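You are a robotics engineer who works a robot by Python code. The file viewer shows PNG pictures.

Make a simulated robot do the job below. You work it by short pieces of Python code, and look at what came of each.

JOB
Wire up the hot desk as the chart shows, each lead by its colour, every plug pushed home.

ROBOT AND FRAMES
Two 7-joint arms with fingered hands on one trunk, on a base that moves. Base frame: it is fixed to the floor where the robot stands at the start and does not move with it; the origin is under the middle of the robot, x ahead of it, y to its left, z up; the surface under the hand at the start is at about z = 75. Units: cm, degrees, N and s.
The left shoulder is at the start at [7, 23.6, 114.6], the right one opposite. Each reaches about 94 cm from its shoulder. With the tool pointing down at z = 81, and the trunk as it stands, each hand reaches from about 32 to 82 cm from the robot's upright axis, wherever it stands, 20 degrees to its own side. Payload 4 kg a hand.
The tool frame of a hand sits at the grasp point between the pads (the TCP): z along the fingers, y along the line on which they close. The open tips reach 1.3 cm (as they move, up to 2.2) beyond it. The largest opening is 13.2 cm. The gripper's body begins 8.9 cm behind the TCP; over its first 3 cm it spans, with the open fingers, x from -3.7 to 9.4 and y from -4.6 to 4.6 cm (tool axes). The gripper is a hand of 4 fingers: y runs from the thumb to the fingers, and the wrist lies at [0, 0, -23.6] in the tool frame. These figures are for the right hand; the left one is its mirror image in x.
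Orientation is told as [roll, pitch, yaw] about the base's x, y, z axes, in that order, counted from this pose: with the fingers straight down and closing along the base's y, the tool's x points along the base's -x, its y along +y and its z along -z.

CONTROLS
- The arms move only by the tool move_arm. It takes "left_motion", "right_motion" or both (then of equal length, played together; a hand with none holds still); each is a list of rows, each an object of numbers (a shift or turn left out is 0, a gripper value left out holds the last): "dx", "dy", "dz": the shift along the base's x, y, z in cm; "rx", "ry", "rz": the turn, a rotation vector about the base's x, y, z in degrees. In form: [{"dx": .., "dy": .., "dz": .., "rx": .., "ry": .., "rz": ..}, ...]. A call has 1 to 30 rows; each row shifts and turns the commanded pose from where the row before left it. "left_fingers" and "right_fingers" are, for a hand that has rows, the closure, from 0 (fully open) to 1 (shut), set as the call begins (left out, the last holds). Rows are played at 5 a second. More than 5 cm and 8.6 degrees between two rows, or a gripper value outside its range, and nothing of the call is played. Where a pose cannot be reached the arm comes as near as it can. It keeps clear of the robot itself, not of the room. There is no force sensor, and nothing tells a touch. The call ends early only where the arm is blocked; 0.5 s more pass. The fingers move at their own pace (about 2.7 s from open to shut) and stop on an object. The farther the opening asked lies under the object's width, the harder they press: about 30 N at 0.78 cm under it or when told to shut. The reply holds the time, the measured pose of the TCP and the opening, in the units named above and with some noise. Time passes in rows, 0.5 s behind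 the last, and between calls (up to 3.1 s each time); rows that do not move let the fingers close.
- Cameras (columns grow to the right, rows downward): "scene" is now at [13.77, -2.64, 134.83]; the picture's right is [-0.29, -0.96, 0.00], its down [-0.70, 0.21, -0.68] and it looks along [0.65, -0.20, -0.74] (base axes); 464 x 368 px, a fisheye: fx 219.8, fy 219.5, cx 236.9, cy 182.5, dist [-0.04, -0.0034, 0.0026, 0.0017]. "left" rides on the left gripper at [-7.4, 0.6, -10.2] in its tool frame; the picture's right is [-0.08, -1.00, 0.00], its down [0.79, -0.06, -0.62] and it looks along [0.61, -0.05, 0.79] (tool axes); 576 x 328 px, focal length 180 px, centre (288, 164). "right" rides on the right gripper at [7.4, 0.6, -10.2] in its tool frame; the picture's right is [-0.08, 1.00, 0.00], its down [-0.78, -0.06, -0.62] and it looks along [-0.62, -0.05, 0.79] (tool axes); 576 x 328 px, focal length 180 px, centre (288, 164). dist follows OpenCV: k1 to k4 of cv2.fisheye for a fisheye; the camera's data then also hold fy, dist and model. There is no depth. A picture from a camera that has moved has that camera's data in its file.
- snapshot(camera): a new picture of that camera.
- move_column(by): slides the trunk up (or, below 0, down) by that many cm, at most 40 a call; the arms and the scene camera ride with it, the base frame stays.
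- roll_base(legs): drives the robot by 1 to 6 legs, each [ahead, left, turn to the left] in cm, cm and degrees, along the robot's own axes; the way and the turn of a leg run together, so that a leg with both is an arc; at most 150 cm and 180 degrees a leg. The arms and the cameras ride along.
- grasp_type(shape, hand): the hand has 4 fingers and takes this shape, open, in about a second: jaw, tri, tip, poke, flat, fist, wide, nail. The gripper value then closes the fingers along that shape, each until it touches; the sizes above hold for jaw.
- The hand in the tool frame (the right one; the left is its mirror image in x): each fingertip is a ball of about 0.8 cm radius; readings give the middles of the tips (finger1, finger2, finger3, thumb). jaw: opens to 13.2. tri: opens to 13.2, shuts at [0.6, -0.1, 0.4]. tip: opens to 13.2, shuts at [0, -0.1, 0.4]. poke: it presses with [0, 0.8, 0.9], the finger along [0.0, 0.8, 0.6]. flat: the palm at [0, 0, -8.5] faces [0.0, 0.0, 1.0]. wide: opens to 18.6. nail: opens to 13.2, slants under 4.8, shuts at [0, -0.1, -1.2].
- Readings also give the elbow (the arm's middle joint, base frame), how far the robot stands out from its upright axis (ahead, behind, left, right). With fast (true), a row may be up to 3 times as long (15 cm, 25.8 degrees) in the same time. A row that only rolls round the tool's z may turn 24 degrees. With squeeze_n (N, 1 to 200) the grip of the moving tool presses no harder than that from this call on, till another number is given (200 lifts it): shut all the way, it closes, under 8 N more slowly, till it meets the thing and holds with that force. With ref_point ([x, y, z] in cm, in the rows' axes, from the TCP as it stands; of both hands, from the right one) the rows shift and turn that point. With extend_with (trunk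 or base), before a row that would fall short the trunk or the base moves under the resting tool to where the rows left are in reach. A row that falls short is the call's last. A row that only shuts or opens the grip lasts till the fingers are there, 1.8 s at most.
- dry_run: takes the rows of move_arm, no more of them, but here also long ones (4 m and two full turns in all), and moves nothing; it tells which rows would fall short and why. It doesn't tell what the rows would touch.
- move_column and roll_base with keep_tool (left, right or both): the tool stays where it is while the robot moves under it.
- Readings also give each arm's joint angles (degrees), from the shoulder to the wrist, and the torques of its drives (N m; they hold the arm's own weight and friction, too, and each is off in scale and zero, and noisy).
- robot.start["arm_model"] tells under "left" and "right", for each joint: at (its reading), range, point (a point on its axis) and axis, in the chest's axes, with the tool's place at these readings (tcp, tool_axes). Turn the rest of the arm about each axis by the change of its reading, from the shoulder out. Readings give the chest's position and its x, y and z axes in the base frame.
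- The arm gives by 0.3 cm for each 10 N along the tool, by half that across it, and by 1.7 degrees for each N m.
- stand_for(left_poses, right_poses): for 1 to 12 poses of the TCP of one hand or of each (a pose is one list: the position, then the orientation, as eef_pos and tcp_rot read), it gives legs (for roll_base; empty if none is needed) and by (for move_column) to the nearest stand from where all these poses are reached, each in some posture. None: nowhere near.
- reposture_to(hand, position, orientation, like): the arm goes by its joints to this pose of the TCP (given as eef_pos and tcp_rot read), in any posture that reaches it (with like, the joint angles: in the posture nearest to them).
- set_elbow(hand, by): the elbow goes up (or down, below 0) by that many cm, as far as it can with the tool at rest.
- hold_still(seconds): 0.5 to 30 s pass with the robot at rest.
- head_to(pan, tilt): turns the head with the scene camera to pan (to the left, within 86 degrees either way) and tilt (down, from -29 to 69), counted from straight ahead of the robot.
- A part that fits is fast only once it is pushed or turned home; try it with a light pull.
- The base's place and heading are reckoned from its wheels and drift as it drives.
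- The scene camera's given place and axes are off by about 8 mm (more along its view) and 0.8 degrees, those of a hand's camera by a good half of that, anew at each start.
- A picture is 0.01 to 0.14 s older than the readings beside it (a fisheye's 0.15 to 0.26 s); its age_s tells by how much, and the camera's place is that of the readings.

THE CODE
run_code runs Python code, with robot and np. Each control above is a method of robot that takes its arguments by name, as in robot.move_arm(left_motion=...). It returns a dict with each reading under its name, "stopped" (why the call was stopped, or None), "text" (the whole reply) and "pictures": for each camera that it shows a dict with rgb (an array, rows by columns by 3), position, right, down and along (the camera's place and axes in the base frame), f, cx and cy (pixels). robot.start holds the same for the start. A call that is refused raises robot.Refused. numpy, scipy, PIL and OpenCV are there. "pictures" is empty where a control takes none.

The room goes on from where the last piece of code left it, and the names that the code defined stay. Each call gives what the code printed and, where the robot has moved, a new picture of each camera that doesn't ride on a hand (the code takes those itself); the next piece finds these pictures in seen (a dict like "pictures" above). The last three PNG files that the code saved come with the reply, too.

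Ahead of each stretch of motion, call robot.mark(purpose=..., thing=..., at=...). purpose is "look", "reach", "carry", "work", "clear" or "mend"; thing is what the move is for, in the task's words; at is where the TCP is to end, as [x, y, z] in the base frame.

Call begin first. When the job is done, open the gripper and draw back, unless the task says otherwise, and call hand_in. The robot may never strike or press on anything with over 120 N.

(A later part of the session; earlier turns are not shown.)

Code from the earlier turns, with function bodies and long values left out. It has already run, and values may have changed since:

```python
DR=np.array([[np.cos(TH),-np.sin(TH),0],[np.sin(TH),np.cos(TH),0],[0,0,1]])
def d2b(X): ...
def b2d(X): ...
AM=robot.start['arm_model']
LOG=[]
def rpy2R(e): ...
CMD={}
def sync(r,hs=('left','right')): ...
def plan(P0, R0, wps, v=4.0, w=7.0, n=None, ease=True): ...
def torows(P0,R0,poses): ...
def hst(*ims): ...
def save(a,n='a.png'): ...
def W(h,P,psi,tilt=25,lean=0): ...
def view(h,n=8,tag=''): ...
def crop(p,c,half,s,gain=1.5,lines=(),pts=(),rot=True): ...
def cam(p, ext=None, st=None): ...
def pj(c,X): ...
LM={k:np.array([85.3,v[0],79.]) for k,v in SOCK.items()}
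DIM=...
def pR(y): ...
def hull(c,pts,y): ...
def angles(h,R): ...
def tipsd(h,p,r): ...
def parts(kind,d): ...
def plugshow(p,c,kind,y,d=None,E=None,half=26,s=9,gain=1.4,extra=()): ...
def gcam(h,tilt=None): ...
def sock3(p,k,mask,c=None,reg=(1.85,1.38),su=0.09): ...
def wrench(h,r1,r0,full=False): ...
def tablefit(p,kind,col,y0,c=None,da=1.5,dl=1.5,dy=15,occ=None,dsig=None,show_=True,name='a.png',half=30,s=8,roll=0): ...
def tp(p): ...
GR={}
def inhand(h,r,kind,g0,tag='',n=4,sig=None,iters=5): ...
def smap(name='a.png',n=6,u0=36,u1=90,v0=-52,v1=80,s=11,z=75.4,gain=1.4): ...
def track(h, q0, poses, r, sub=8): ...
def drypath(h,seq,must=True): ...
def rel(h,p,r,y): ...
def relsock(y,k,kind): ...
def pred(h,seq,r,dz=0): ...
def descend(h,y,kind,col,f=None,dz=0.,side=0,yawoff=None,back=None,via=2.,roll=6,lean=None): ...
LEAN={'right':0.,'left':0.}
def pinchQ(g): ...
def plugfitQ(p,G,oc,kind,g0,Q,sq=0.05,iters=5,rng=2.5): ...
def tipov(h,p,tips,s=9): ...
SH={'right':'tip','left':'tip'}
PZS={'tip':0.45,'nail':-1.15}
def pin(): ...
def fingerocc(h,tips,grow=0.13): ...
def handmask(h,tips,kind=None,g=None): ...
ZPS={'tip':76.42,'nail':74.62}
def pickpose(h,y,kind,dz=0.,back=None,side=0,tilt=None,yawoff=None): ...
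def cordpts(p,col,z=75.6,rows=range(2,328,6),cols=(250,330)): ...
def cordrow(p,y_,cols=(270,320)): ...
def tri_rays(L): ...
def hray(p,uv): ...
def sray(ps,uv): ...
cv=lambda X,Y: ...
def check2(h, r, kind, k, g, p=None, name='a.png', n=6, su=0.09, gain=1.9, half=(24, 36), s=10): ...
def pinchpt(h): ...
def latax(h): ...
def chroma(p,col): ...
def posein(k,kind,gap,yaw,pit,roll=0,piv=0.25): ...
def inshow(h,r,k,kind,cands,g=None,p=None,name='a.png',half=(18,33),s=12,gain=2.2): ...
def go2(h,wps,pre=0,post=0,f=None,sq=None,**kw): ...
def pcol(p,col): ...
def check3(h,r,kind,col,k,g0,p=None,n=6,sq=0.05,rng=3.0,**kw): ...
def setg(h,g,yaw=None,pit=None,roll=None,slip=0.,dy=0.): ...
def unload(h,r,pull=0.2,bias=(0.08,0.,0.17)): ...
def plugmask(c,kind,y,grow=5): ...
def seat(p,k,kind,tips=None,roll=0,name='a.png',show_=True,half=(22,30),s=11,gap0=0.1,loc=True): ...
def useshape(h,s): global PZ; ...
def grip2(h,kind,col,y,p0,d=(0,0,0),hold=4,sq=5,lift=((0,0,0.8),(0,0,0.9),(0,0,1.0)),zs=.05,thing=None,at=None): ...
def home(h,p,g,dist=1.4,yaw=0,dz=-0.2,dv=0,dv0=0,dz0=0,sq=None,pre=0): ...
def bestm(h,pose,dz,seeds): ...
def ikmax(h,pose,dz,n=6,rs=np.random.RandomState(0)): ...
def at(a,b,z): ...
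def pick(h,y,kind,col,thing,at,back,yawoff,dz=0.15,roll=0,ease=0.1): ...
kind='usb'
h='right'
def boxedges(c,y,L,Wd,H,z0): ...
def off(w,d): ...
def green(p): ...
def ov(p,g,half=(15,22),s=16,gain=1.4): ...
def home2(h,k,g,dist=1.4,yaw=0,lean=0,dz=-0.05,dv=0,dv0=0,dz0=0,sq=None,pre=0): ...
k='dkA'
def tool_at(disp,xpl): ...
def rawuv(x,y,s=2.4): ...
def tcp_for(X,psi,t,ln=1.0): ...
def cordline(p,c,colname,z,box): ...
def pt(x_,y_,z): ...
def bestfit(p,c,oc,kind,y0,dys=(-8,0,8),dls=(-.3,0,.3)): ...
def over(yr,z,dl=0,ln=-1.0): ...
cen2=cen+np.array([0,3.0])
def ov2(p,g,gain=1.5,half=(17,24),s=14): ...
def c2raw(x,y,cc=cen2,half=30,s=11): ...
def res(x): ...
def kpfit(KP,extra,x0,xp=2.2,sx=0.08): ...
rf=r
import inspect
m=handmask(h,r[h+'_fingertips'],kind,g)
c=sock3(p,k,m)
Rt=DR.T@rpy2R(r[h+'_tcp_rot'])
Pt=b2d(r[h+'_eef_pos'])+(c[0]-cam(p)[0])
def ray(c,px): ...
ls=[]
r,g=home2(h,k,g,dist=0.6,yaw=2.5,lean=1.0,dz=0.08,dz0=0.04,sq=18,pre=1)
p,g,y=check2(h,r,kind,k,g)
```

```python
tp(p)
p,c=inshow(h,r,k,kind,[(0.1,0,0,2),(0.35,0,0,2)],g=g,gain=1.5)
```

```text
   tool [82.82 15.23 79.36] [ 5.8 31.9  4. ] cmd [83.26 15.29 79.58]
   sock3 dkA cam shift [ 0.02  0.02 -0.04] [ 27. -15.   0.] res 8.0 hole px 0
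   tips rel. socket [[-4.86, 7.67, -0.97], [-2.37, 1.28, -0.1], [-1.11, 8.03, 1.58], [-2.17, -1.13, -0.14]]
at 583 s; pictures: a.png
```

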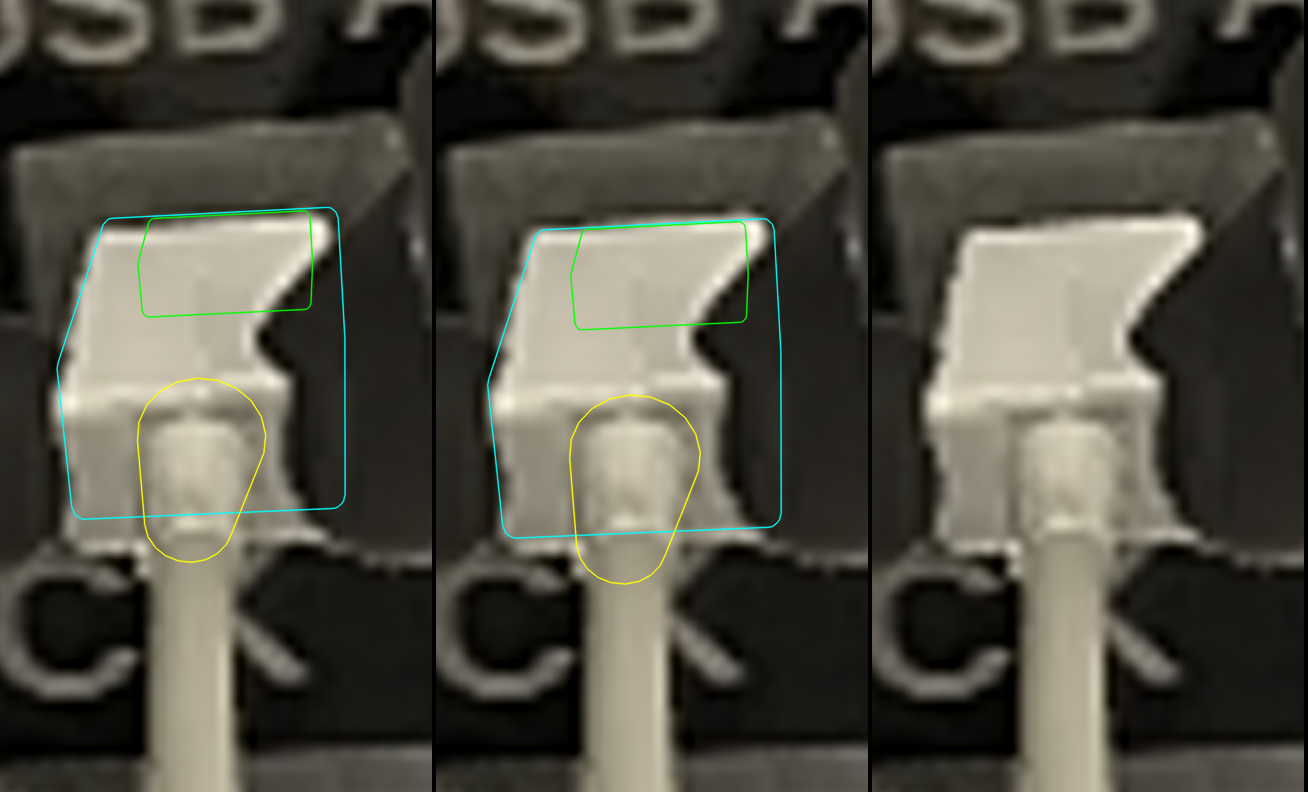

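```python
r,g=home2(h,k,g,dist=0.6,yaw=0.8,lean=0.0,dz=0.14,dz0=0.05)
F=wrench(h,r,rf)
p,c=inshow(h,r,k,kind,[(0.05,0,0,2),(0.3,0,0,2)],g=g,gain=1.5); tp(p)
save(crop(p,cen2,(85,45),8,2.0),'b.png')
```

```text
t 584.3 None pos [82.86 15.26 79.54] err [-1.   -0.03 -0.23] ang [ 6.7 31.6  4.1] w 1.3 tips [[2.26, 7.56, 0.53], [0.0, 1.03, 0.37], [-2.29, 7.72, 0.37], [-0.03, -1.39, 0.24]]
   push force (desk) [22.3  3.8 -0.2] res [-0.02 -0.73 -0.23 -0.11  0.09 -0.01  0.19]
   sock3 dkA cam shift [0.04 0.08 0.11] [ 23. -12.   0.] res 9.3 hole px 0
   tips rel. socket [[-4.82, 7.59, -0.77], [-2.22, 1.24, 0.07], [-1.05, 8.01, 1.76], [-1.97, -1.17, 0.02]]
   tool [82.97 15.13 79.37] [ 6.7 31.6  4.2] cmd [83.86 15.29 79.77]
at 584 s; pictures: scene, a.png, b.png
```

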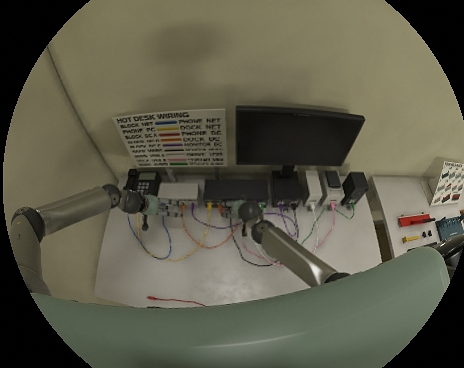

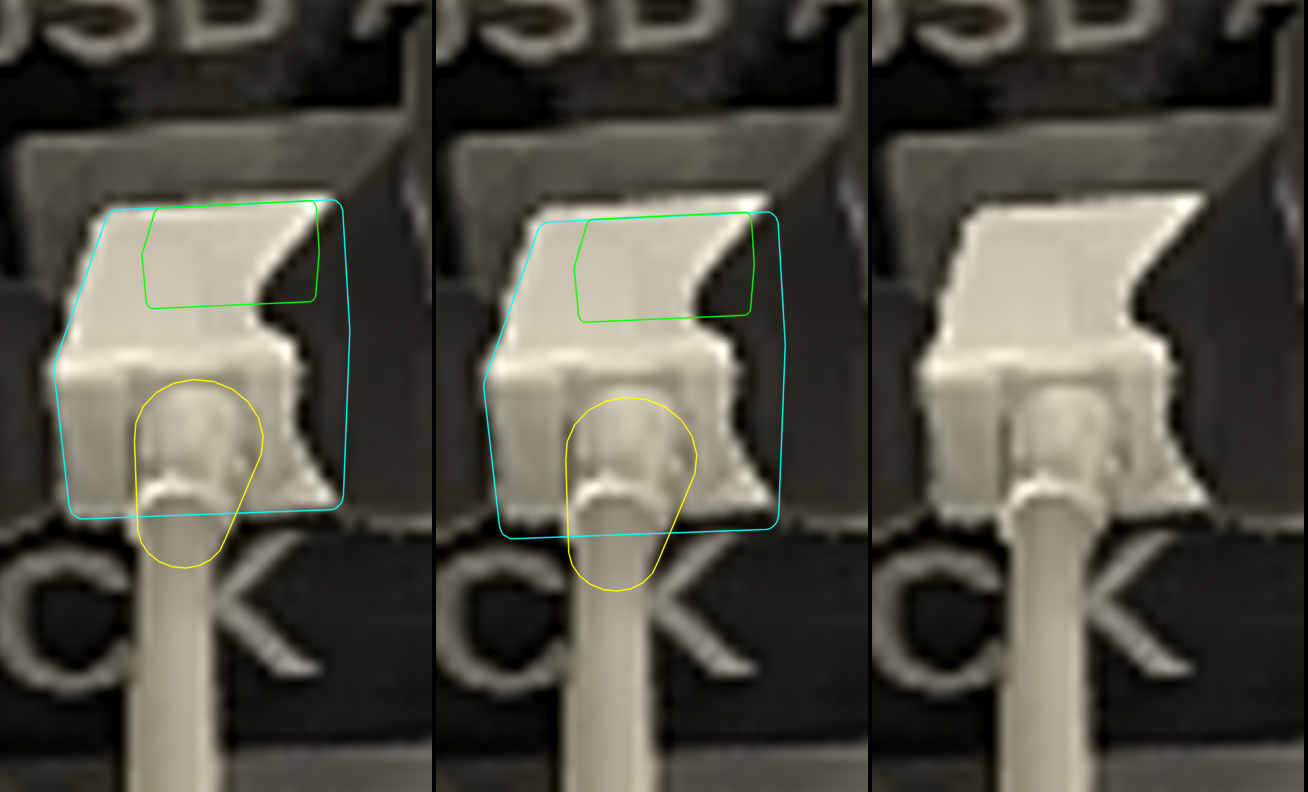

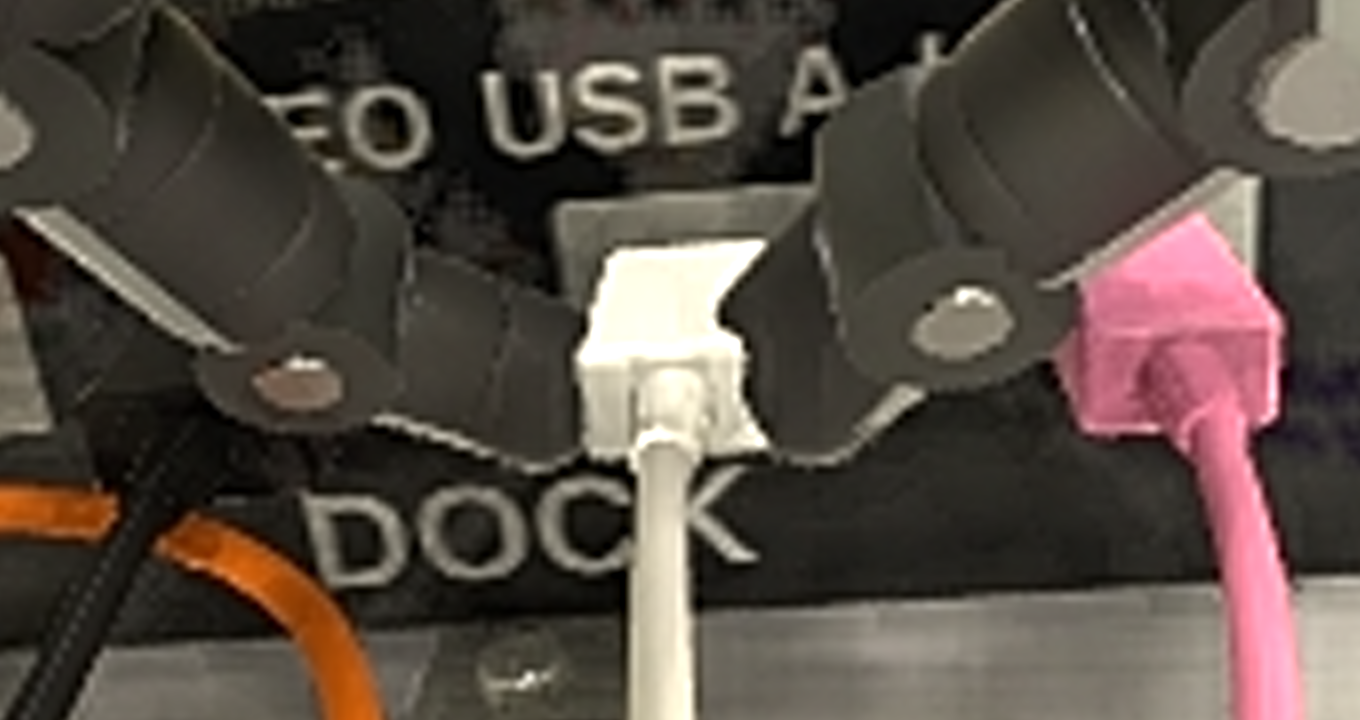

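```python
r=unload(h,r,pull=.25,bias=(0,0,0)); F=wrench(h,r,rf)
p,c=inshow(h,r,k,kind,[(0.05,0,0,2),(0.3,0,0,2)],g=g,gain=1.5,name='b.png'); tp(p)
```

```text
t 585.0 None pos [82.77 14.98 79.64] err [ 0.15 -0.28  0.1 ] ang [ 6.6 32.2  4.4] w 1.23 tips [[2.26, 7.56, 0.53], [0.0, 1.03, 0.37], [-2.29, 7.72, 0.37], [-0.03, -1.39, 0.24]] tq [10.35, -0.8, 1.74, 8.67, 0.56, 0.98, 0.14]
   push force (desk) [0.7 0.2 3.3] res [ 0.37  0.08 -0.56 -0.05  0.02 -0.02  0.22]
   sock3 dkA cam shift [ 0.02  0.14 -0.05] [17. -7.  0.] res 8.7 hole px 0
   tips rel. socket [[-5.03, 7.58, -0.66], [-2.48, 1.2, 0.17], [-1.29, 7.95, 1.91], [-2.26, -1.21, 0.11]]
   tool [82.71 15.03 79.62] [ 6.4 32.1  4.4] cmd [82.61 15.26 79.54]
at 585 s; pictures: scene, b.png
```

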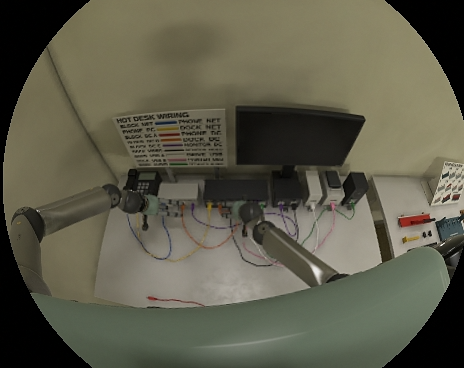

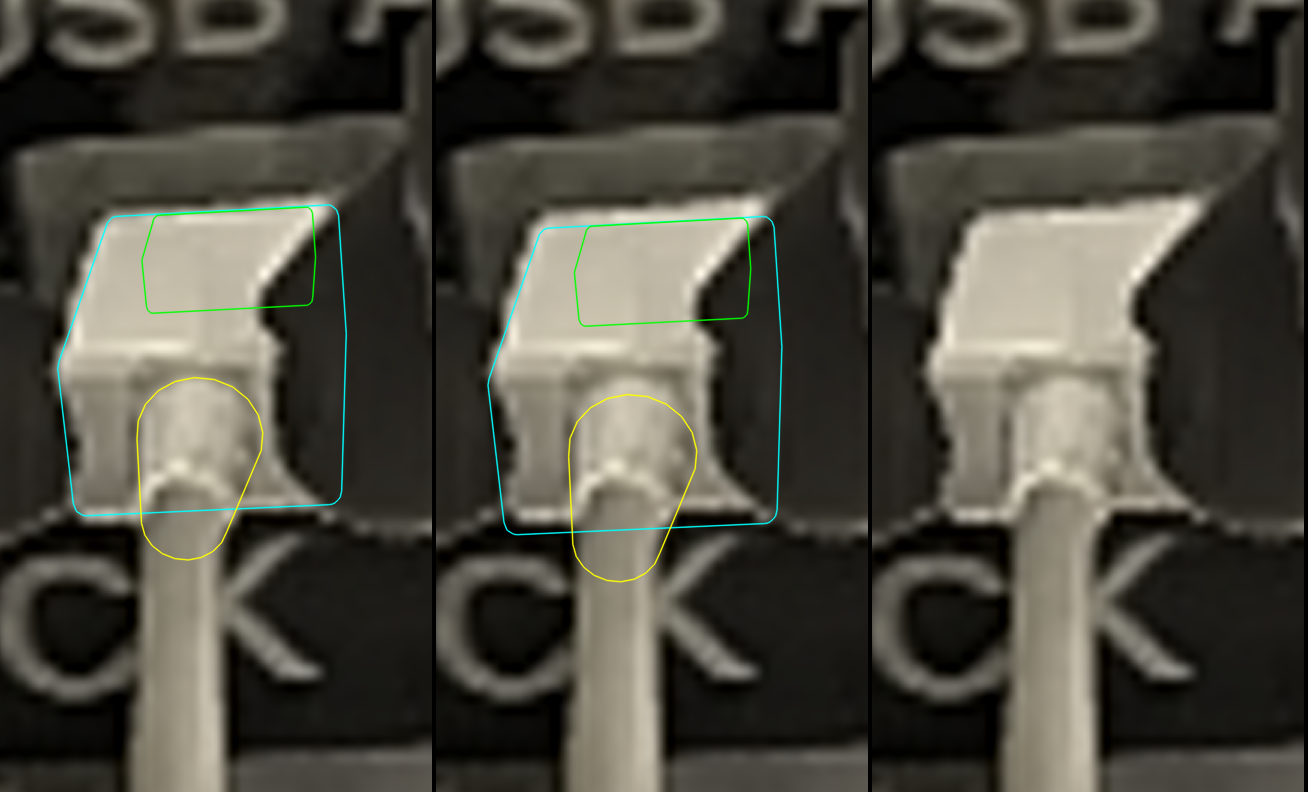

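```python
P=b2d(CMD[h][0])
robot.mark(purpose='clear',thing='white plug in the dock USB A',at=list(d2b(P+[-3.2,0,4.3])))
r=go2(h,[W(h,P+[-0.7,-0.15,1.7],6.5,31,4),W(h,P+[-3.2,-0.1,4.3],6,27,2)],pre=2,f=0.815,post=1,v=2.5)
rf=r
p=view(h,8); ys,im=seat(p,k,kind,tips=r[h+'_fingertips'],show_=False)
save(hst(im,crop(p,pj(cam(p),LM[k]-[1.5,0,0]),(75,30),8,1.8)))
smap('b.png',u0=36,u1=92)
```

```text
t 587.2 None rows 7 pos [79.4  15.06 83.99] err [-0.01 -0.1   0.15] ang [ 5.6 27.1  2. ] w 2.54 q [2.0, 11.0, -39.0, 95.0, 20.0, -66.0, -65.0] tips [[2.31, 10.35, -1.22], [-0.02, 2.04, 0.42], [-2.29, 9.96, -0.87], [0.02, -2.16, 0.3]]
   sock3 dkA cam shift [-0.01  0.09  0.1 ] [ 95. -74.   0.] res 10.2 hole px 0
  seated dkA gap 0.11 [0. 0.] [-0.5 -0.   0.2] (61, 0.108)
at 587 s; pictures: scene, a.png, b.png
```

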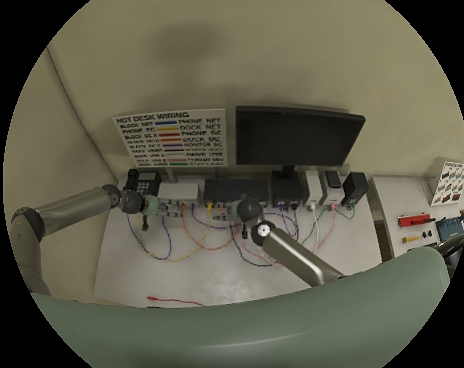

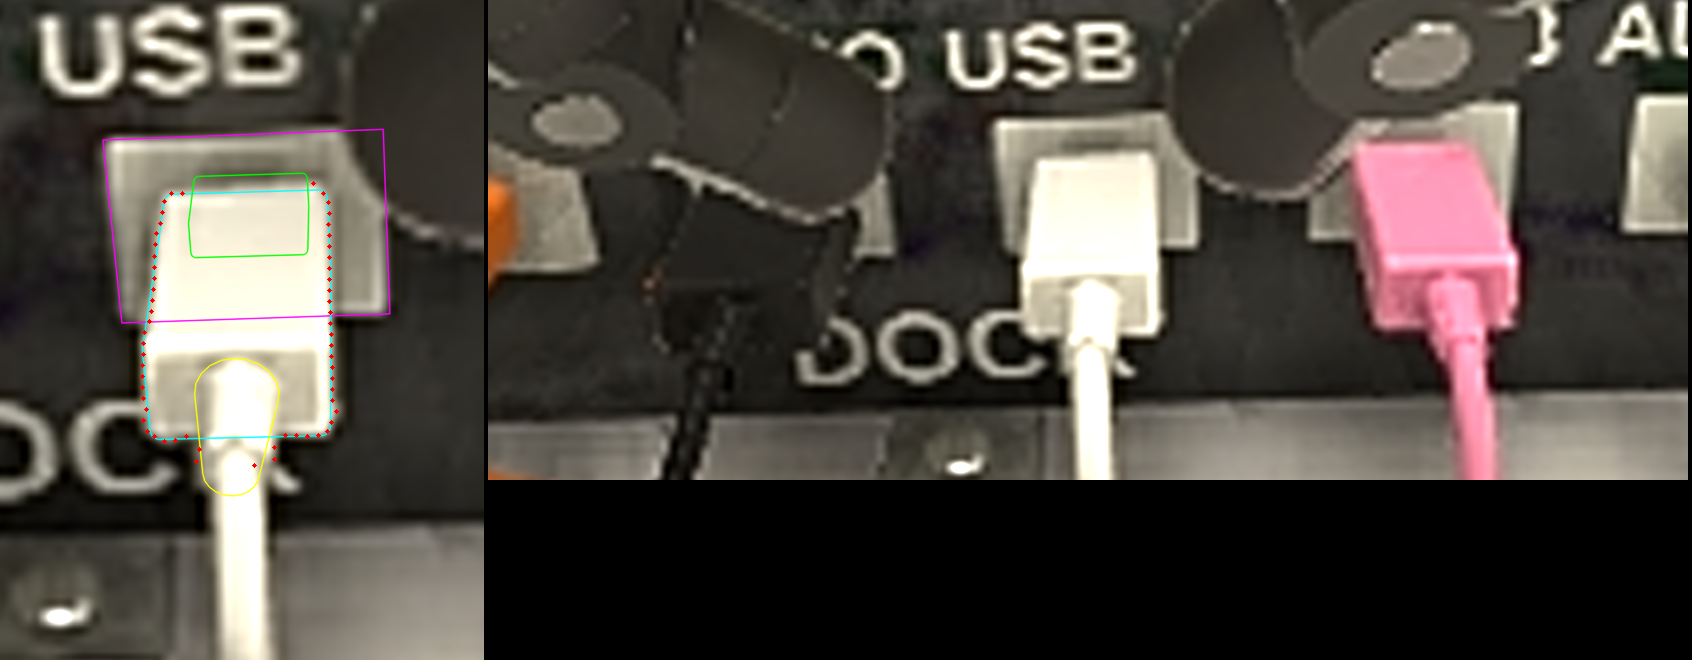

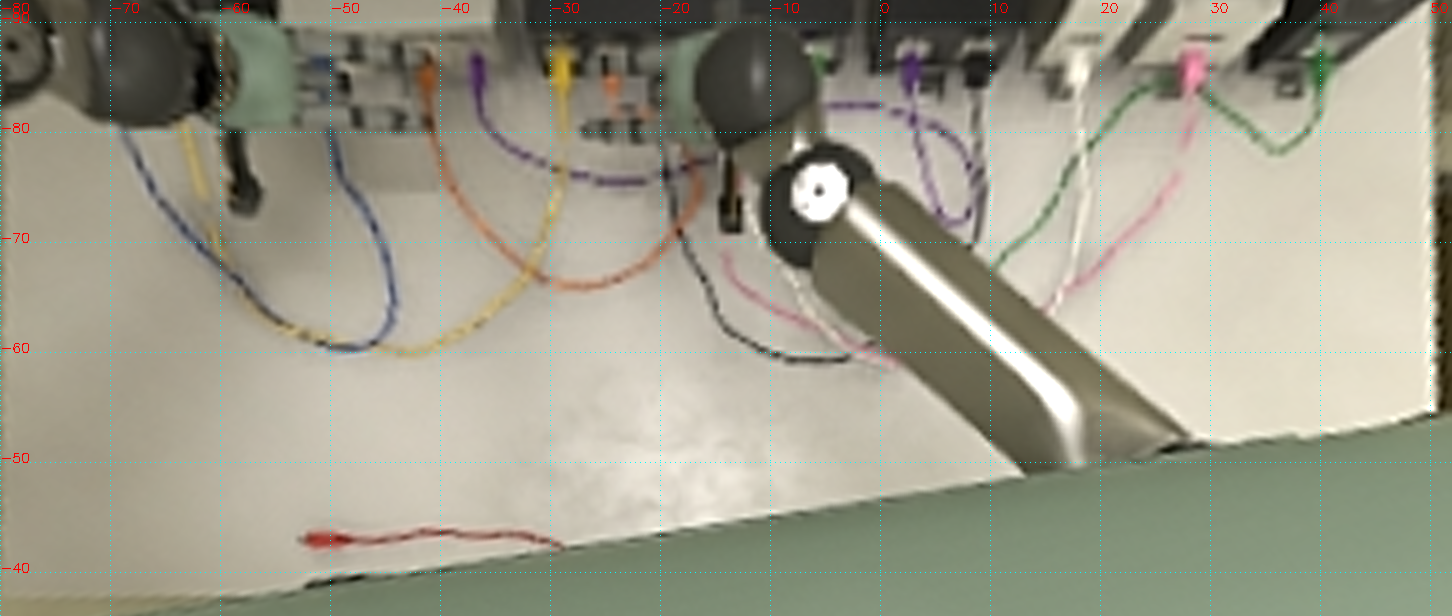

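```python
last=None
for i,x in enumerate(LOG):
    try:
        P=b2d(x['left_eef_pos']); a=angles('left',DR.T@rpy2R(x['left_tcp_rot']))
    except Exception as e: continue
    if last is None or np.linalg.norm(P-last)>0.4:
        if x['clock']>150: print(i,x['clock'],P.round(1),a.round(0),x['left_grip_width'],np.round(x['left_joint angles']).tolist(), b2d(x['chest position']).round(0))
        last=P
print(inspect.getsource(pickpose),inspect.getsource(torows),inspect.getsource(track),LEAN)
```

```text
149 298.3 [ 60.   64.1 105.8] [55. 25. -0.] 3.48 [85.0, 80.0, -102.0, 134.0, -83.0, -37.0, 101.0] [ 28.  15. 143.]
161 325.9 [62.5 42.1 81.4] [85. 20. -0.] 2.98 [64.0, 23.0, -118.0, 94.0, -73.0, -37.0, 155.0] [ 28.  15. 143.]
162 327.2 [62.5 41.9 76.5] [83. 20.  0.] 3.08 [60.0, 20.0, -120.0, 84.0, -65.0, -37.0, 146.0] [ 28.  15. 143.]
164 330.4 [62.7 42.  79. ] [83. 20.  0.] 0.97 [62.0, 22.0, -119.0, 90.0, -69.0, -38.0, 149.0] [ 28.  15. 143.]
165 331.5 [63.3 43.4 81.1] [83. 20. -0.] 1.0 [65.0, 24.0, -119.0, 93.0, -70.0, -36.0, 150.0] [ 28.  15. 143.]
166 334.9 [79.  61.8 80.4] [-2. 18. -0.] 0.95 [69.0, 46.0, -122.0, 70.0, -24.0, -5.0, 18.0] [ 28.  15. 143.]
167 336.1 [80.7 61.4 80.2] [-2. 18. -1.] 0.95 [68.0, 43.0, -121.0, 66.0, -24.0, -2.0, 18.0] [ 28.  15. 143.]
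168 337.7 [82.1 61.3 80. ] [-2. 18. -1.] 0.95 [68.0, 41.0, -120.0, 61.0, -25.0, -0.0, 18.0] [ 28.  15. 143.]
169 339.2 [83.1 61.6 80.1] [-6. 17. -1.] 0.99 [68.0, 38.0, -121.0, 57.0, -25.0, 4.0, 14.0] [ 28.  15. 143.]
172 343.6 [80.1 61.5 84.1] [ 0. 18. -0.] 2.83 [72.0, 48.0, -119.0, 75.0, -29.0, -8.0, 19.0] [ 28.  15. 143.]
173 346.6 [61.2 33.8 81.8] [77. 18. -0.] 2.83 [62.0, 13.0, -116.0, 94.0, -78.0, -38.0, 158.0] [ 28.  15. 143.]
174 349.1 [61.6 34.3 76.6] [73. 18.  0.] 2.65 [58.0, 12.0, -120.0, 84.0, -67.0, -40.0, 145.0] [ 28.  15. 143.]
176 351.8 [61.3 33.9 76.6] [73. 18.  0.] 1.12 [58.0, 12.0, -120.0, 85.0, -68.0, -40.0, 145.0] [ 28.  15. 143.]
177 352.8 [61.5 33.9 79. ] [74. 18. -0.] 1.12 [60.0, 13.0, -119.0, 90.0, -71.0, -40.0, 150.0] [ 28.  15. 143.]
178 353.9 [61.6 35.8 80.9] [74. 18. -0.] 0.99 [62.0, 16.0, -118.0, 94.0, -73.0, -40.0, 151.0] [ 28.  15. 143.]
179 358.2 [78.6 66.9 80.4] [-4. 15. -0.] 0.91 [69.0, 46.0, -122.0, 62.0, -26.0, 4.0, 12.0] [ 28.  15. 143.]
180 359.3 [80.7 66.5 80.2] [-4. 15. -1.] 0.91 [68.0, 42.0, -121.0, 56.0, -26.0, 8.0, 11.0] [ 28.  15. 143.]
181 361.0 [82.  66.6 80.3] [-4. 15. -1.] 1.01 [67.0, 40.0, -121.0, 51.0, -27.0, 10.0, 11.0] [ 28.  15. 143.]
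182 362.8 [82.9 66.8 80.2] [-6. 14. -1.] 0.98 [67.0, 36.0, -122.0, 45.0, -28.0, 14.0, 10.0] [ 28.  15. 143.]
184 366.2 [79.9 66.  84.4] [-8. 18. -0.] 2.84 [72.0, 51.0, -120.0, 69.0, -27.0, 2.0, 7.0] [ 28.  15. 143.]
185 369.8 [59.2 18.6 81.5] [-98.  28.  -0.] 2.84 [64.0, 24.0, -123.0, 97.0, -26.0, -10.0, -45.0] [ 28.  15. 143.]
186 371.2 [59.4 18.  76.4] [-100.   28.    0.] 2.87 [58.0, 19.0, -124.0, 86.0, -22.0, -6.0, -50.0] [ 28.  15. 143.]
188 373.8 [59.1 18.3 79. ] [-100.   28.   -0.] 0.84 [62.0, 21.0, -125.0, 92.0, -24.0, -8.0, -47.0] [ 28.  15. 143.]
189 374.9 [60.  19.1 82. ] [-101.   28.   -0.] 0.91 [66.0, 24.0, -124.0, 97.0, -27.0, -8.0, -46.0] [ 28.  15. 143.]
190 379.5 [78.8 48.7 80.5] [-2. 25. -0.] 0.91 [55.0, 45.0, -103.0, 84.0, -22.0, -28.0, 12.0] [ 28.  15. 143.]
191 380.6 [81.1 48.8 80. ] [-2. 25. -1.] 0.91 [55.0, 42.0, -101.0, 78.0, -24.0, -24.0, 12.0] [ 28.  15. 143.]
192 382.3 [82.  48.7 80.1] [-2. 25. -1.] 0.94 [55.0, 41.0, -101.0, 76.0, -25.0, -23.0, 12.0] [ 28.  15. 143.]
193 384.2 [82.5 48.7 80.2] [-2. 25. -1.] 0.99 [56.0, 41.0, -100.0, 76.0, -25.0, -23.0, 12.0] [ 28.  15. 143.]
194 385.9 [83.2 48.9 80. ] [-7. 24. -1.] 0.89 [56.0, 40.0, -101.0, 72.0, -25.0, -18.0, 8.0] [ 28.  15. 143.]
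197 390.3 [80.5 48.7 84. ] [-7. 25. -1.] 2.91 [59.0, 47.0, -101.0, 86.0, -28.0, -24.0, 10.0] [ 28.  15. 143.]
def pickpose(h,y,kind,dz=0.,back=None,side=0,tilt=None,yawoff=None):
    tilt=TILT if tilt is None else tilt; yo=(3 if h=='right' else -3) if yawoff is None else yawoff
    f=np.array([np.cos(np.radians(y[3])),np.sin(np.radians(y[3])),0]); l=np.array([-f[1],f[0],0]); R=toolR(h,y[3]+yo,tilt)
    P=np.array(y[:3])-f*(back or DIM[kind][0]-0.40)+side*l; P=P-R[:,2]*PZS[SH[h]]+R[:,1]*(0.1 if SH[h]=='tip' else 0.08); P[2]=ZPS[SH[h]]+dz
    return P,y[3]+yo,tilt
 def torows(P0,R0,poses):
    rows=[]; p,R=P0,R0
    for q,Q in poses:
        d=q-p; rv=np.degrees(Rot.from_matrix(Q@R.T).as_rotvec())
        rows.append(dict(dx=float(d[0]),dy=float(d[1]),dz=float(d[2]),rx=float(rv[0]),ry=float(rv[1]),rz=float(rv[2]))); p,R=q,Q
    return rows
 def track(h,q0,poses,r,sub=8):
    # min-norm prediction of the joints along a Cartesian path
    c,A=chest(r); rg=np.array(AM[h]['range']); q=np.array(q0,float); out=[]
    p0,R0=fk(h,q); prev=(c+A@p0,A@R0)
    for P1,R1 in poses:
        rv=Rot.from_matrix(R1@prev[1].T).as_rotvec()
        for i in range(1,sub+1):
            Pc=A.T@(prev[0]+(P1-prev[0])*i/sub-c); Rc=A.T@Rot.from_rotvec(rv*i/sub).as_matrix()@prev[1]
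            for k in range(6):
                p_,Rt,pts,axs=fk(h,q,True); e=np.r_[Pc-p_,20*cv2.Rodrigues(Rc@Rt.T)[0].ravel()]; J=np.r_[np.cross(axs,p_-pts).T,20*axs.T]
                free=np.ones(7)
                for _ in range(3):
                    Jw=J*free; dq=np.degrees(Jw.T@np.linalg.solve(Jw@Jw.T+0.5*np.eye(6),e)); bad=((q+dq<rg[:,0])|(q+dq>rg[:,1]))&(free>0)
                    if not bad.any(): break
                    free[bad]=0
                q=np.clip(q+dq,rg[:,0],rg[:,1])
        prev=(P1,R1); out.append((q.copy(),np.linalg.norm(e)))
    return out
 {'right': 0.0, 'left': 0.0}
at 587 s; pictures: none, as the robot has not moved
```

```python
r0=LOG[-1]; print(AM['left']['range'])
hL='left'
for tl in (12,15,18):
    print('tilt',tl, ikmax(hL,W(hL,[43.2,49.3,76.5],86,tl),0))
    wps=[W(hL,[74,49,88],8,22),W(hL,[52,48,87],62,tl+2),W(hL,[43.2,48.6,81.8],86,tl),W(hL,[43.2,49.3,76.5],86,tl)]
    pred(hL,wps,r0)
seq=plan(*CMD[hL],wps); print(len(seq)); drypath(hL,seq,False)
wr=[W('right',[73,8,89],4,25),W('right',[62,-20,92],0,22)]
pred('right',wr,r0); seqr=plan(*CMD['right'],wr); print(len(seqr)); drypath('right',seqr,False)
```

```text
[[-66.0, 170.0], [-23.0, 147.0], [-147.0, 147.0], [2.0, 144.0], [-84.0, 84.0], [-115.0, 115.0], [-172.0, 172.0]]
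tilt 12 (34, [15.0, 58.0, -80.0, 110.0, -40.0, -60.0, 103.0], [32.0, 68.0, 122.0])
   [74. 49. 88.] [ 59.  53. -98. 103. -41. -38.  33.] err 0.0 margin 41.0 elbow [ 47.  68. 130.]
   [52. 48. 87.] [ 44.  55. -94. 123. -74. -56. 119.] err 0.0 margin 10.0 elbow [ 42.  69. 126.]
   [43. 49. 82.] [ 33.  59. -97. 120. -56. -59. 128.] err 0.0 margin 24.0 elbow [ 37.  69. 125.]
   [43. 49. 76.] [  32.   57. -101.  110.  -40.  -57.  114.] err 0.0 margin 34.0 elbow [ 37.  69. 124.]
tilt 15 (34, [24.0, 56.0, -91.0, 110.0, -44.0, -62.0, 113.0], [36.0, 68.0, 122.0])
   [74. 49. 88.] [ 59.  53. -98. 103. -41. -38.  33.] err 0.0 margin 41.0 elbow [ 47.  68. 130.]
   [52. 48. 87.] [ 43.  52. -93. 122. -81. -60. 126.] err 0.0 margin 3.0 elbow [ 43.  68. 125.]
   [43. 49. 82.] [ 32.  56. -96. 119. -65. -63. 136.] err 0.0 margin 19.0 elbow [ 38.  68. 124.]
   [43. 49. 76.] [  32.   54. -102.  110.  -45.  -60.  119.] err 0.0 margin 34.0 elbow [ 38.  68. 123.]
tilt 18 (35, [21.0, 53.0, -88.0, 109.0, -49.0, -67.0, 116.0], [35.0, 67.0, 121.0])
   [74. 49. 88.] [ 59.  53. -98. 103. -41. -38.  33.] err 0.0 margin 41.0 elbow [ 47.  68. 130.]
   [52. 48. 87.] [  54.   46. -109.  122.  -82.  -60.  138.] err 0.0 margin 2.0 elbow [ 48.  66. 126.]
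   [43. 49. 82.] [  44.   49. -110.  118.  -72.  -62.  152.] err 0.0 margin 12.0 elbow [ 44.  66. 124.]
   [43. 49. 76.] [  43.   48. -116.  108.  -51.  -60.  135.] err 0.0 margin 31.0 elbow [ 43.  66. 123.]
17
every row is in reach
   [73.  8. 89.] [ -6.  23. -40. 115.  26. -77. -65.] err 0.0 margin 29.0 elbow [ 39. -19. 110.]
   [ 62. -20.  92.] [-32.   6.  42. 128. -79. -56. -28.] err 0.0 margin 5.0 elbow [ 23. -15. 112.]
12
every row is in reach
at 587 s; pictures: scene
```

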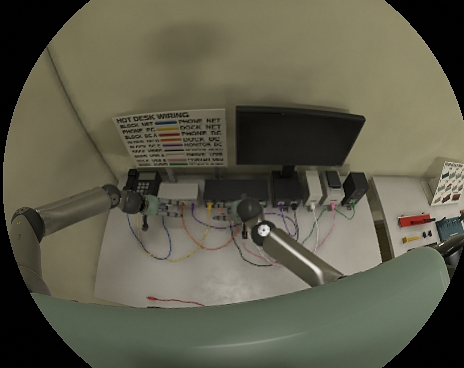

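```python
for wr in ([W('right',[74,9,87.5],6,22),W('right',[68,-20,89],10,12)],[W('right',[74,9,87.5],6,22),W('right',[66,-22,88],20,10)],[W('right',[74,9,87.5],6,22),W('right',[68,-22,89],0,10)]):
    pred('right',plan(*CMD['right'],wr)[2::2],r0); print()
wps=[W(hL,[73,49,86.0],10,19),W(hL,[51,48.3,84.5],64,14),W(hL,[43.2,48.6,81.8],86,15)]
seq=plan(*CMD[hL],wps); pred(hL,seq,r0)
```

```text
[74. 10. 87.] [ -6.  17. -34. 110.  18. -77. -67.] err 0.0 margin 34.0 elbow [ 39. -15. 109.]
   [71.  4. 88.] [-17.  13. -19. 117.  10. -78. -75.] err 0.0 margin 27.0 elbow [ 32. -15. 109.]
   [69. -3. 89.] [-25.  -2.   3. 122.  -2. -80. -90.] err 0.0 margin 21.0 elbow [ 26.  -8. 110.]
   [ 68. -11.  89.] [ -18.  -20.   29.  123.  -13.  -85. -111.] err 0.0 margin 3.0 elbow [ 29.   2. 110.]
   [ 68. -18.  89.] [  -5.  -22.   49.  119.  -16.  -91. -128.] err 0.0 margin 1.0 elbow [ 36.   4. 109.]

   [74.  9. 87.] [ -6.  17. -34. 110.  18. -78. -68.] err 0.0 margin 34.0 elbow [ 38. -15. 109.]
   [71.  3. 88.] [-19.  11. -15. 118.   6. -78. -78.] err 0.0 margin 26.0 elbow [ 31. -14. 109.]
   [68. -4. 88.] [-25.  -8.  11. 122. -10. -80. -97.] err 0.0 margin 15.0 elbow [ 26.  -4. 110.]
   [ 67. -12.  88.] [ -16.  -23.   33.  122.   -3.  -86. -134.] err 0.0 margin 0.0 elbow [ 30.   4. 110.]
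   [ 66. -20.  88.] [  -5.  -21.   49.  117.    1.  -93. -153.] err 0.0 margin 2.0 elbow [ 36.   3. 109.]

   [74.  9. 87.] [ -6.  17. -34. 110.  18. -77. -68.] err 0.0 margin 34.0 elbow [ 38. -15. 109.]
   [71.  3. 88.] [-18.  13. -19. 118.  12. -79. -74.] err 0.0 margin 26.0 elbow [ 32. -15. 109.]
   [69. -4. 89.] [-25.  -1.   2. 122.   2. -81. -88.] err 0.0 margin 22.0 elbow [ 27.  -8. 110.]
   [ 68. -12.  89.] [ -19.  -16.   26.  122.   -6.  -86. -107.] err 0.0 margin 7.0 elbow [ 29.   0. 110.]
   [ 68. -20.  89.] [  -8.  -17.   44.  118.   -7.  -92. -121.] err 0.0 margin 6.0 elbow [ 35.   1. 109.]

   [79. 49. 84.] [  59.   48. -101.   89.  -30.  -26.   14.] err 0.0 margin 46.0 elbow [ 49.  67. 129.]
   [77. 49. 85.] [  59.   50. -100.   94.  -35.  -31.   22.] err 0.0 margin 47.0 elbow [ 48.  67. 129.]
   [74. 49. 86.] [ 58.  51. -98.  99. -41. -36.  32.] err 0.0 margin 43.0 elbow [ 47.  68. 129.]
   [71. 49. 86.] [ 57.  52. -97. 103. -44. -40.  42.] err 0.0 margin 40.0 elbow [ 46.  68. 129.]
   [68. 49. 86.] [ 55.  54. -97. 107. -47. -44.  51.] err 0.0 margin 37.0 elbow [ 45.  68. 129.]
   [65. 49. 86.] [ 52.  54. -96. 110. -50. -47.  61.] err 0.0 margin 34.0 elbow [ 45.  69. 128.]
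   [62. 49. 86.] [ 50.  55. -96. 113. -53. -51.  72.] err 0.0 margin 31.0 elbow [ 44.  69. 128.]
   [59. 49. 85.] [ 48.  55. -95. 115. -57. -53.  82.] err 0.0 margin 27.0 elbow [ 43.  69. 127.]
   [57. 48. 85.] [ 46.  55. -95. 117. -61. -55.  93.] err 0.0 margin 23.0 elbow [ 42.  69. 127.]
   [54. 48. 85.] [ 43.  55. -94. 118. -64. -57. 103.] err 0.0 margin 20.0 elbow [ 42.  69. 126.]
   [51. 48. 85.] [ 41.  56. -94. 120. -66. -58. 112.] err 0.0 margin 18.0 elbow [ 41.  69. 126.]
   [49. 48. 84.] [ 38.  56. -94. 120. -68. -60. 122.] err 0.0 margin 16.0 elbow [ 40.  68. 125.]
   [46. 48. 83.] [ 35.  56. -94. 120. -67. -61. 129.] err 0.0 margin 17.0 elbow [ 39.  68. 124.]
   [44. 49. 82.] [ 33.  56. -95. 119. -66. -63. 133.] err 0.0 margin 18.0 elbow [ 39.  68. 124.]
   [43. 49. 82.] [ 32.  56. -95. 119. -65. -63. 135.] err 0.0 margin 19.0 elbow [ 38.  68. 124.]
at 587 s; pictures: none, as the robot has not moved
```

```python
def goboth(wl,wr,fl=None,fr=None,post=1):
    sl=plan(*CMD['left'],wl); sr=plan(*CMD['right'],wr,n=len(sl)) if wr else None
    n=max(len(sl),len(sr))+post; sl+= [sl[-1]]*(n-len(sl)); sr+=[sr[-1]]*(n-len(sr))
    a=dict(left_motion=torows(*CMD['left'],sl),right_motion=torows(*CMD['right'],sr))
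    t=robot.dry_run(**a)['text'].split('\n')[0]; print(t)
    if 'every row' not in t: raise RuntimeError(t)
    if fl is not None: a['left_fingers']=fl
    if fr is not None: a['right_fingers']=fr
    r=robot.move_arm(**a); CMD['left']=sl[-1]; CMD['right']=sr[-1]; LOG.append(r)
    for hh in ('left','right'):
        print(hh,'t',r['clock'],r['stopped'],b2d(r[hh+'_eef_pos']).round(2),angles(hh,DR.T@rpy2R(r[hh+'_tcp_rot'])).round(1),r[hh+'_grip_width'],np.round(r[hh+'_joint angles']).tolist())
    if r['stopped']: sync(r,('left','right'))
    return r
h='left'; kind='dc'; col='red'; k='phDC'; TILT=15; G=gcam(h)
robot.mark(purpose='reach',thing='red lead, left plug',at=list(d2b([43.2,49.3,76.5])))
r=goboth(wps,[W('right',[75,10,87],5,22),W('right',[71,-8,89],0,12)],fl=0.79)
rf=r
p=view(h,10)
save(crop(p,(287.5,163.5),(288,164),2.6,1.5))
```

```text
every row is in reach
left t 591.5 None [43.24 48.7  81.78] [86.1 15.3  0.1] 2.81 [31.0, 56.0, -94.0, 119.0, -65.0, -63.0, 134.0]
right t 591.5 None [70.97 -8.11 89.  ] [-0.2 11.9 -0.3] 2.55 [-18.0, -4.0, 10.0, 119.0, 3.0, -88.0, -95.0]
at 591 s; pictures: scene, a.png
```

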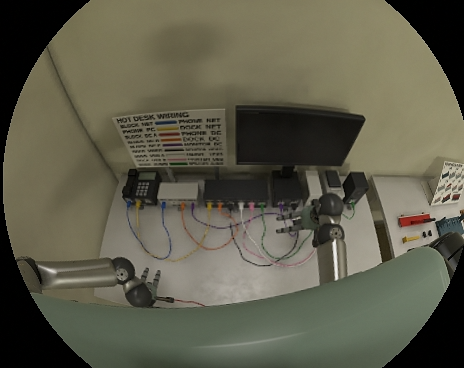

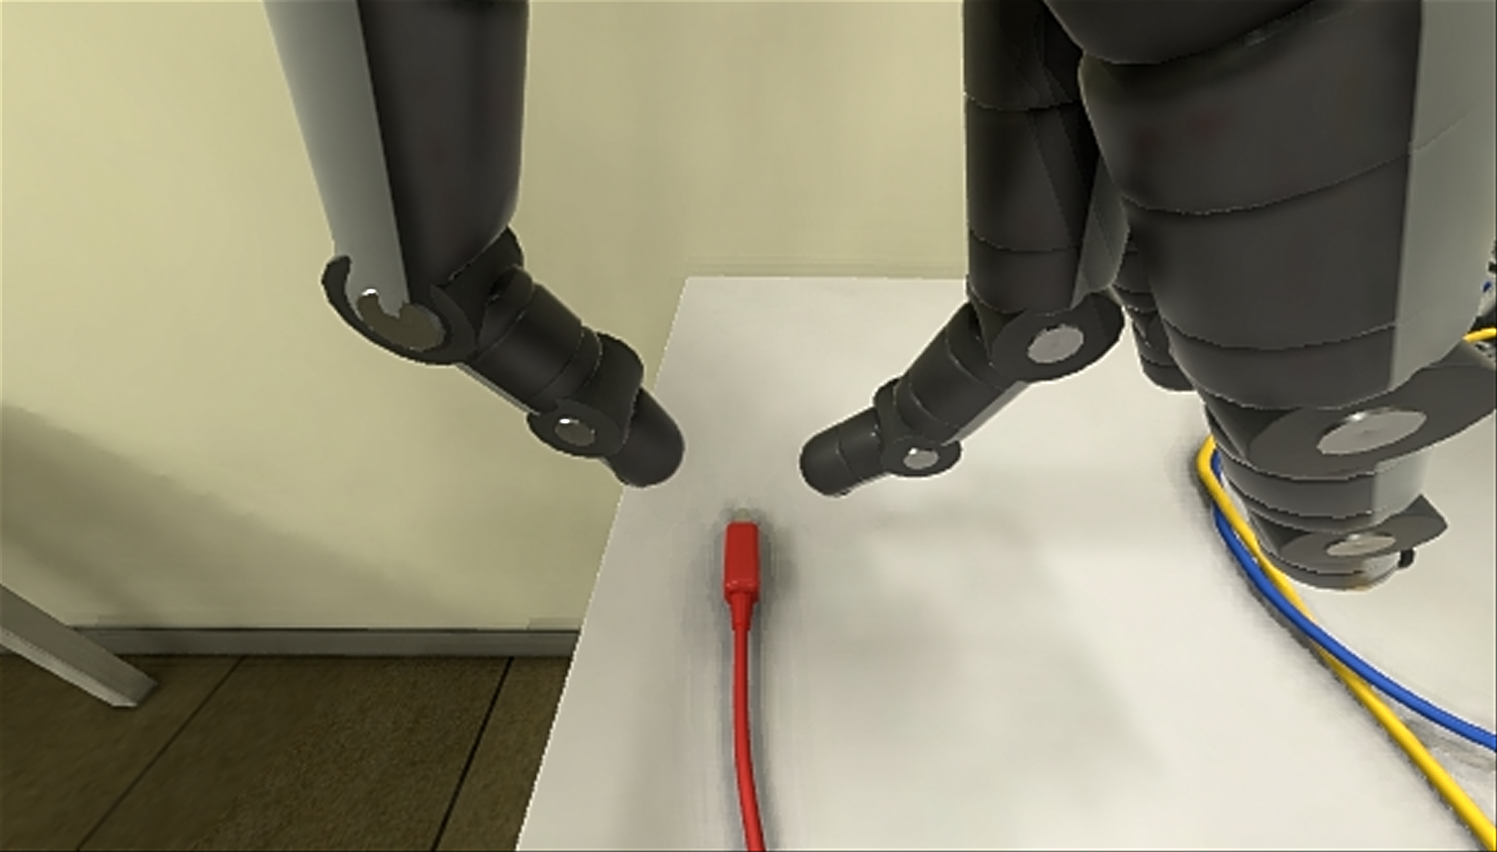

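```python
y=tablefit(p,kind,col,[43.2,51.6,0,88,0,0],occ=fingerocc(h,r[h+'_fingertips']),da=2.0,dl=1.5)
print(pickpose(h,y,kind,dz=0.08,back=2.2,yawoff=-4),ZPS,PZS,SH)
```

```text
on table [43.07 51.43 75.56 90.47  0.    0.  ] (88, 0.194) 
(array([43.17646627, 49.10756624, 76.08      ]), np.float64(86.47014838138149), 15) {'tip': 76.0, 'nail': 74.62} {'tip': 0.45, 'nail': -1.15} {'right': 'tip', 'left': 'tip'}
at 591 s; pictures: a.png
```

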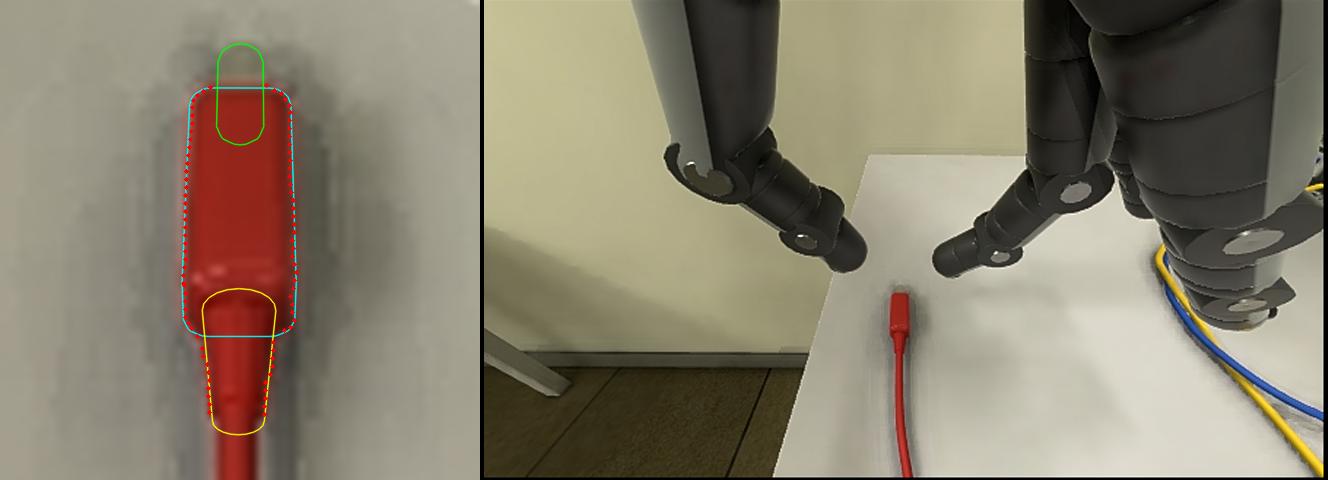

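```python
r,p,y2=descend(h,y,kind,col,back=2.1,yawoff=-4,via=2,roll=0,dz=0.1,lean=-2); F=wrench(h,r,rf)
T=(tipsd(h,p,r)-y2[:3])@pR(np.r_[y2[:4],0,0]); print(T.round(2))
```

```text
t 593.0 None rows 6 pos [43.05 48.98 76.45] err [-0.13 -0.23  0.35] ang [86.5 15.1 -1.6] w 2.83 q [31.0, 55.0, -103.0, 110.0, -38.0, -62.0, 115.0] tips [[-2.28, 10.3, -1.37], [-0.02, 2.27, 0.58], [2.21, 10.37, -1.19], [0.02, -2.18, 0.18]]
   tool [43.1  49.09 76.43] [86.6 15.  -1.6] cmd [43.18 49.21 76.1 ]
   plug [43.24 51.6  75.32 90.47  0.    0.  ] (93, 0.171)
   tips rel. plug [[-5.75, -9.92, 2.12], [-2.53, -2.13, 0.6], [-1.38, -10.26, 3.11], [-2.29, 2.33, 0.88]]
   push force (desk) [  3.3   1.8 -19.4] res [-0.16  1.67 -0.8   0.28  0.22  0.05  0.09]
[[ -5.75  -9.92   2.12]
 [ -2.53  -2.13   0.6 ]
 [ -1.38 -10.26   3.11]
 [ -2.29   2.33   0.88]]
at 593 s; pictures: scene, a.png
```

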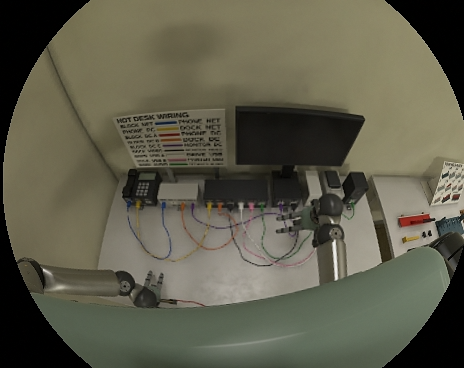

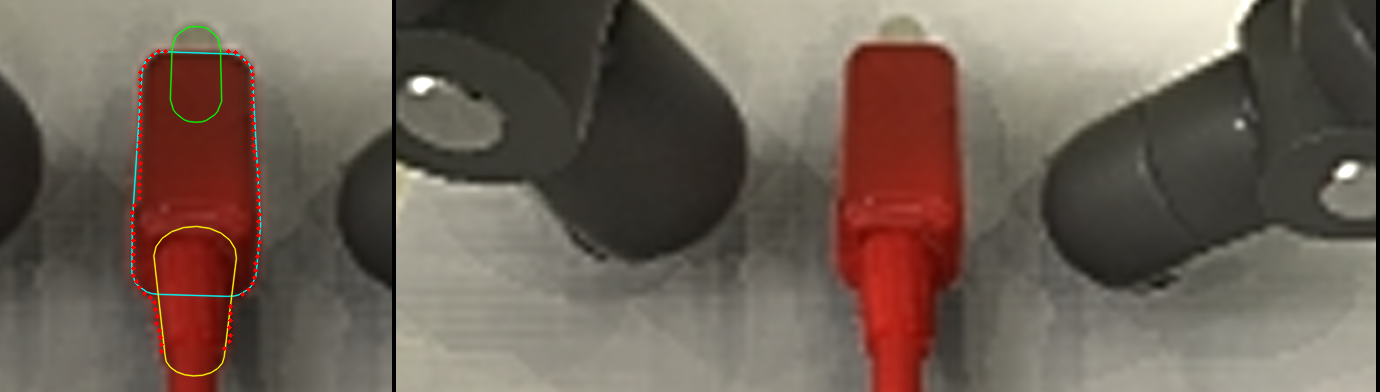

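```python
y2=tablefit(p,kind,col,[43.15,51.35,0,90.5,0,0],occ=fingerocc(h,r[h+'_fingertips']),da=0,show_=False); rel(h,p,r,y2)
r,p,g=grip2(h,kind,col,y2,p,d=(0,0,0.2),thing='red lead, left plug to the phone DC socket',at=[83,56.8,80],zs=.1)
F=wrench(h,r,rf)
```

```text
on table [43.22 51.31 75.56 90.6   0.    0.  ] (96, 0.268) 
   tips rel. plug [[-5.48, -9.93, 1.88], [-2.24, -2.15, 0.36], [-1.11, -10.28, 2.87], [-1.99, 2.3, 0.64]]
t 594.4 None pos [42.9  49.04 76.69] err [-0.28 -0.17  0.39] ang [86.3 15.  -1.3] w 0.96 tips [[-2.31, 10.04, -1.04], [0.06, 0.66, 0.45], [2.36, 10.14, -1.08], [0.01, -1.9, 0.36]] tq [9.78, 4.82, 5.87, 3.77, 1.47, -0.22, 0.13]
t 595.4 None pos [43.02 49.12 79.16] err [-0.16 -0.09  0.16] ang [86.6 15.  -2. ] w 0.89 tips [[-2.35, 8.97, -0.14], [0.03, 0.74, 0.52], [2.4, 9.07, -0.34], [-0.02, -1.85, 0.3]] tq [7.85, 7.09, 4.78, 7.97, 0.18, -0.3, 0.28]
   grip [ 2.16  0.45 -1.06  1.58  1.46 -2.23] (52, 0.125) Q [-2.06 -0.02  0.53]
   push force (desk) [ 0.1  0.3 -1.3] res [-0.07  1.3  -0.63  0.2   0.17  0.03  0.12]
at 595 s; pictures: scene, a.png
```

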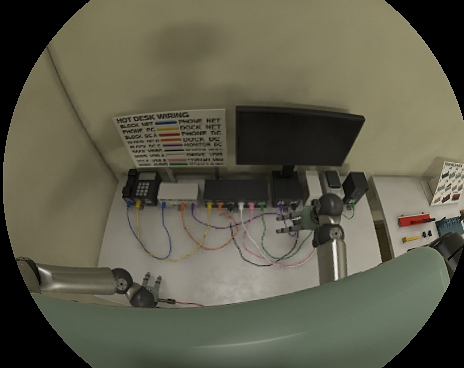

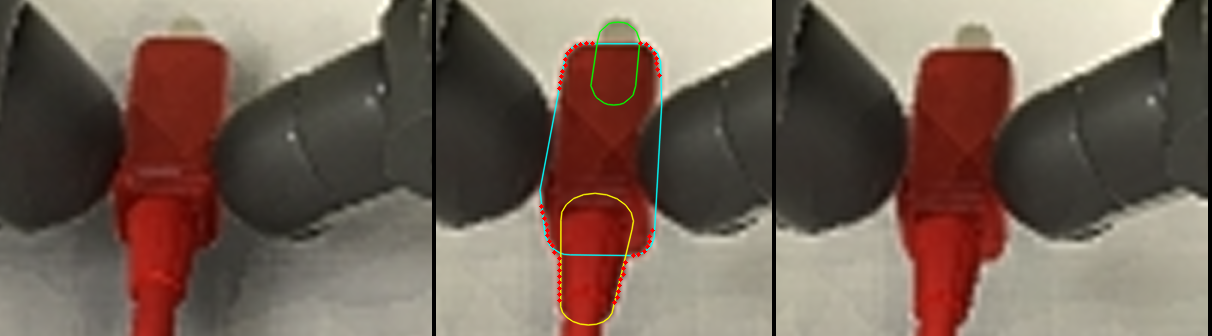

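```python
g0=g.copy(); print(GR[h])
r=go2(h,[W(h,[44.5,50.5,81.5],84,15,-1)],f=1.0,sq=8,n=2,post=1)
p,g,E=inhand(h,r,kind,g,n=6,sig=0.12); print(g.round(2),pinchQ(g).round(2))
cen=pj(G,pR(g)@[-1.3,0,0]+g[:3])
save(hst(plugshow(p,G,kind,g,None,E,half=28,s=11,gain=1.8),crop(p,cen,(36,28),11,1.8)))
```

```text
[-2.06024162 -0.020418    0.52547374]
t 596.1 None rows 3 pos [44.4  50.33 81.62] err [-0.1  -0.17  0.12] ang [83.8 15.1 -0.9] w 0.82 q [33.0, 60.0, -97.0, 118.0, -54.0, -62.0, 123.0] tips [[-2.35, 8.97, -0.14], [0.03, 0.74, 0.52], [2.32, 8.73, -0.2], [-0.02, -1.85, 0.3]]
   in hand [ 2.24  0.45 -1.12  1.65  1.05 -2.49] slip [ 0.07 -0.07] bias 0.04 51 0.12
[ 2.24  0.45 -1.12  1.65  1.05 -2.49] [-2.13 -0.03  0.59]
at 596 s; pictures: scene, a.png
```

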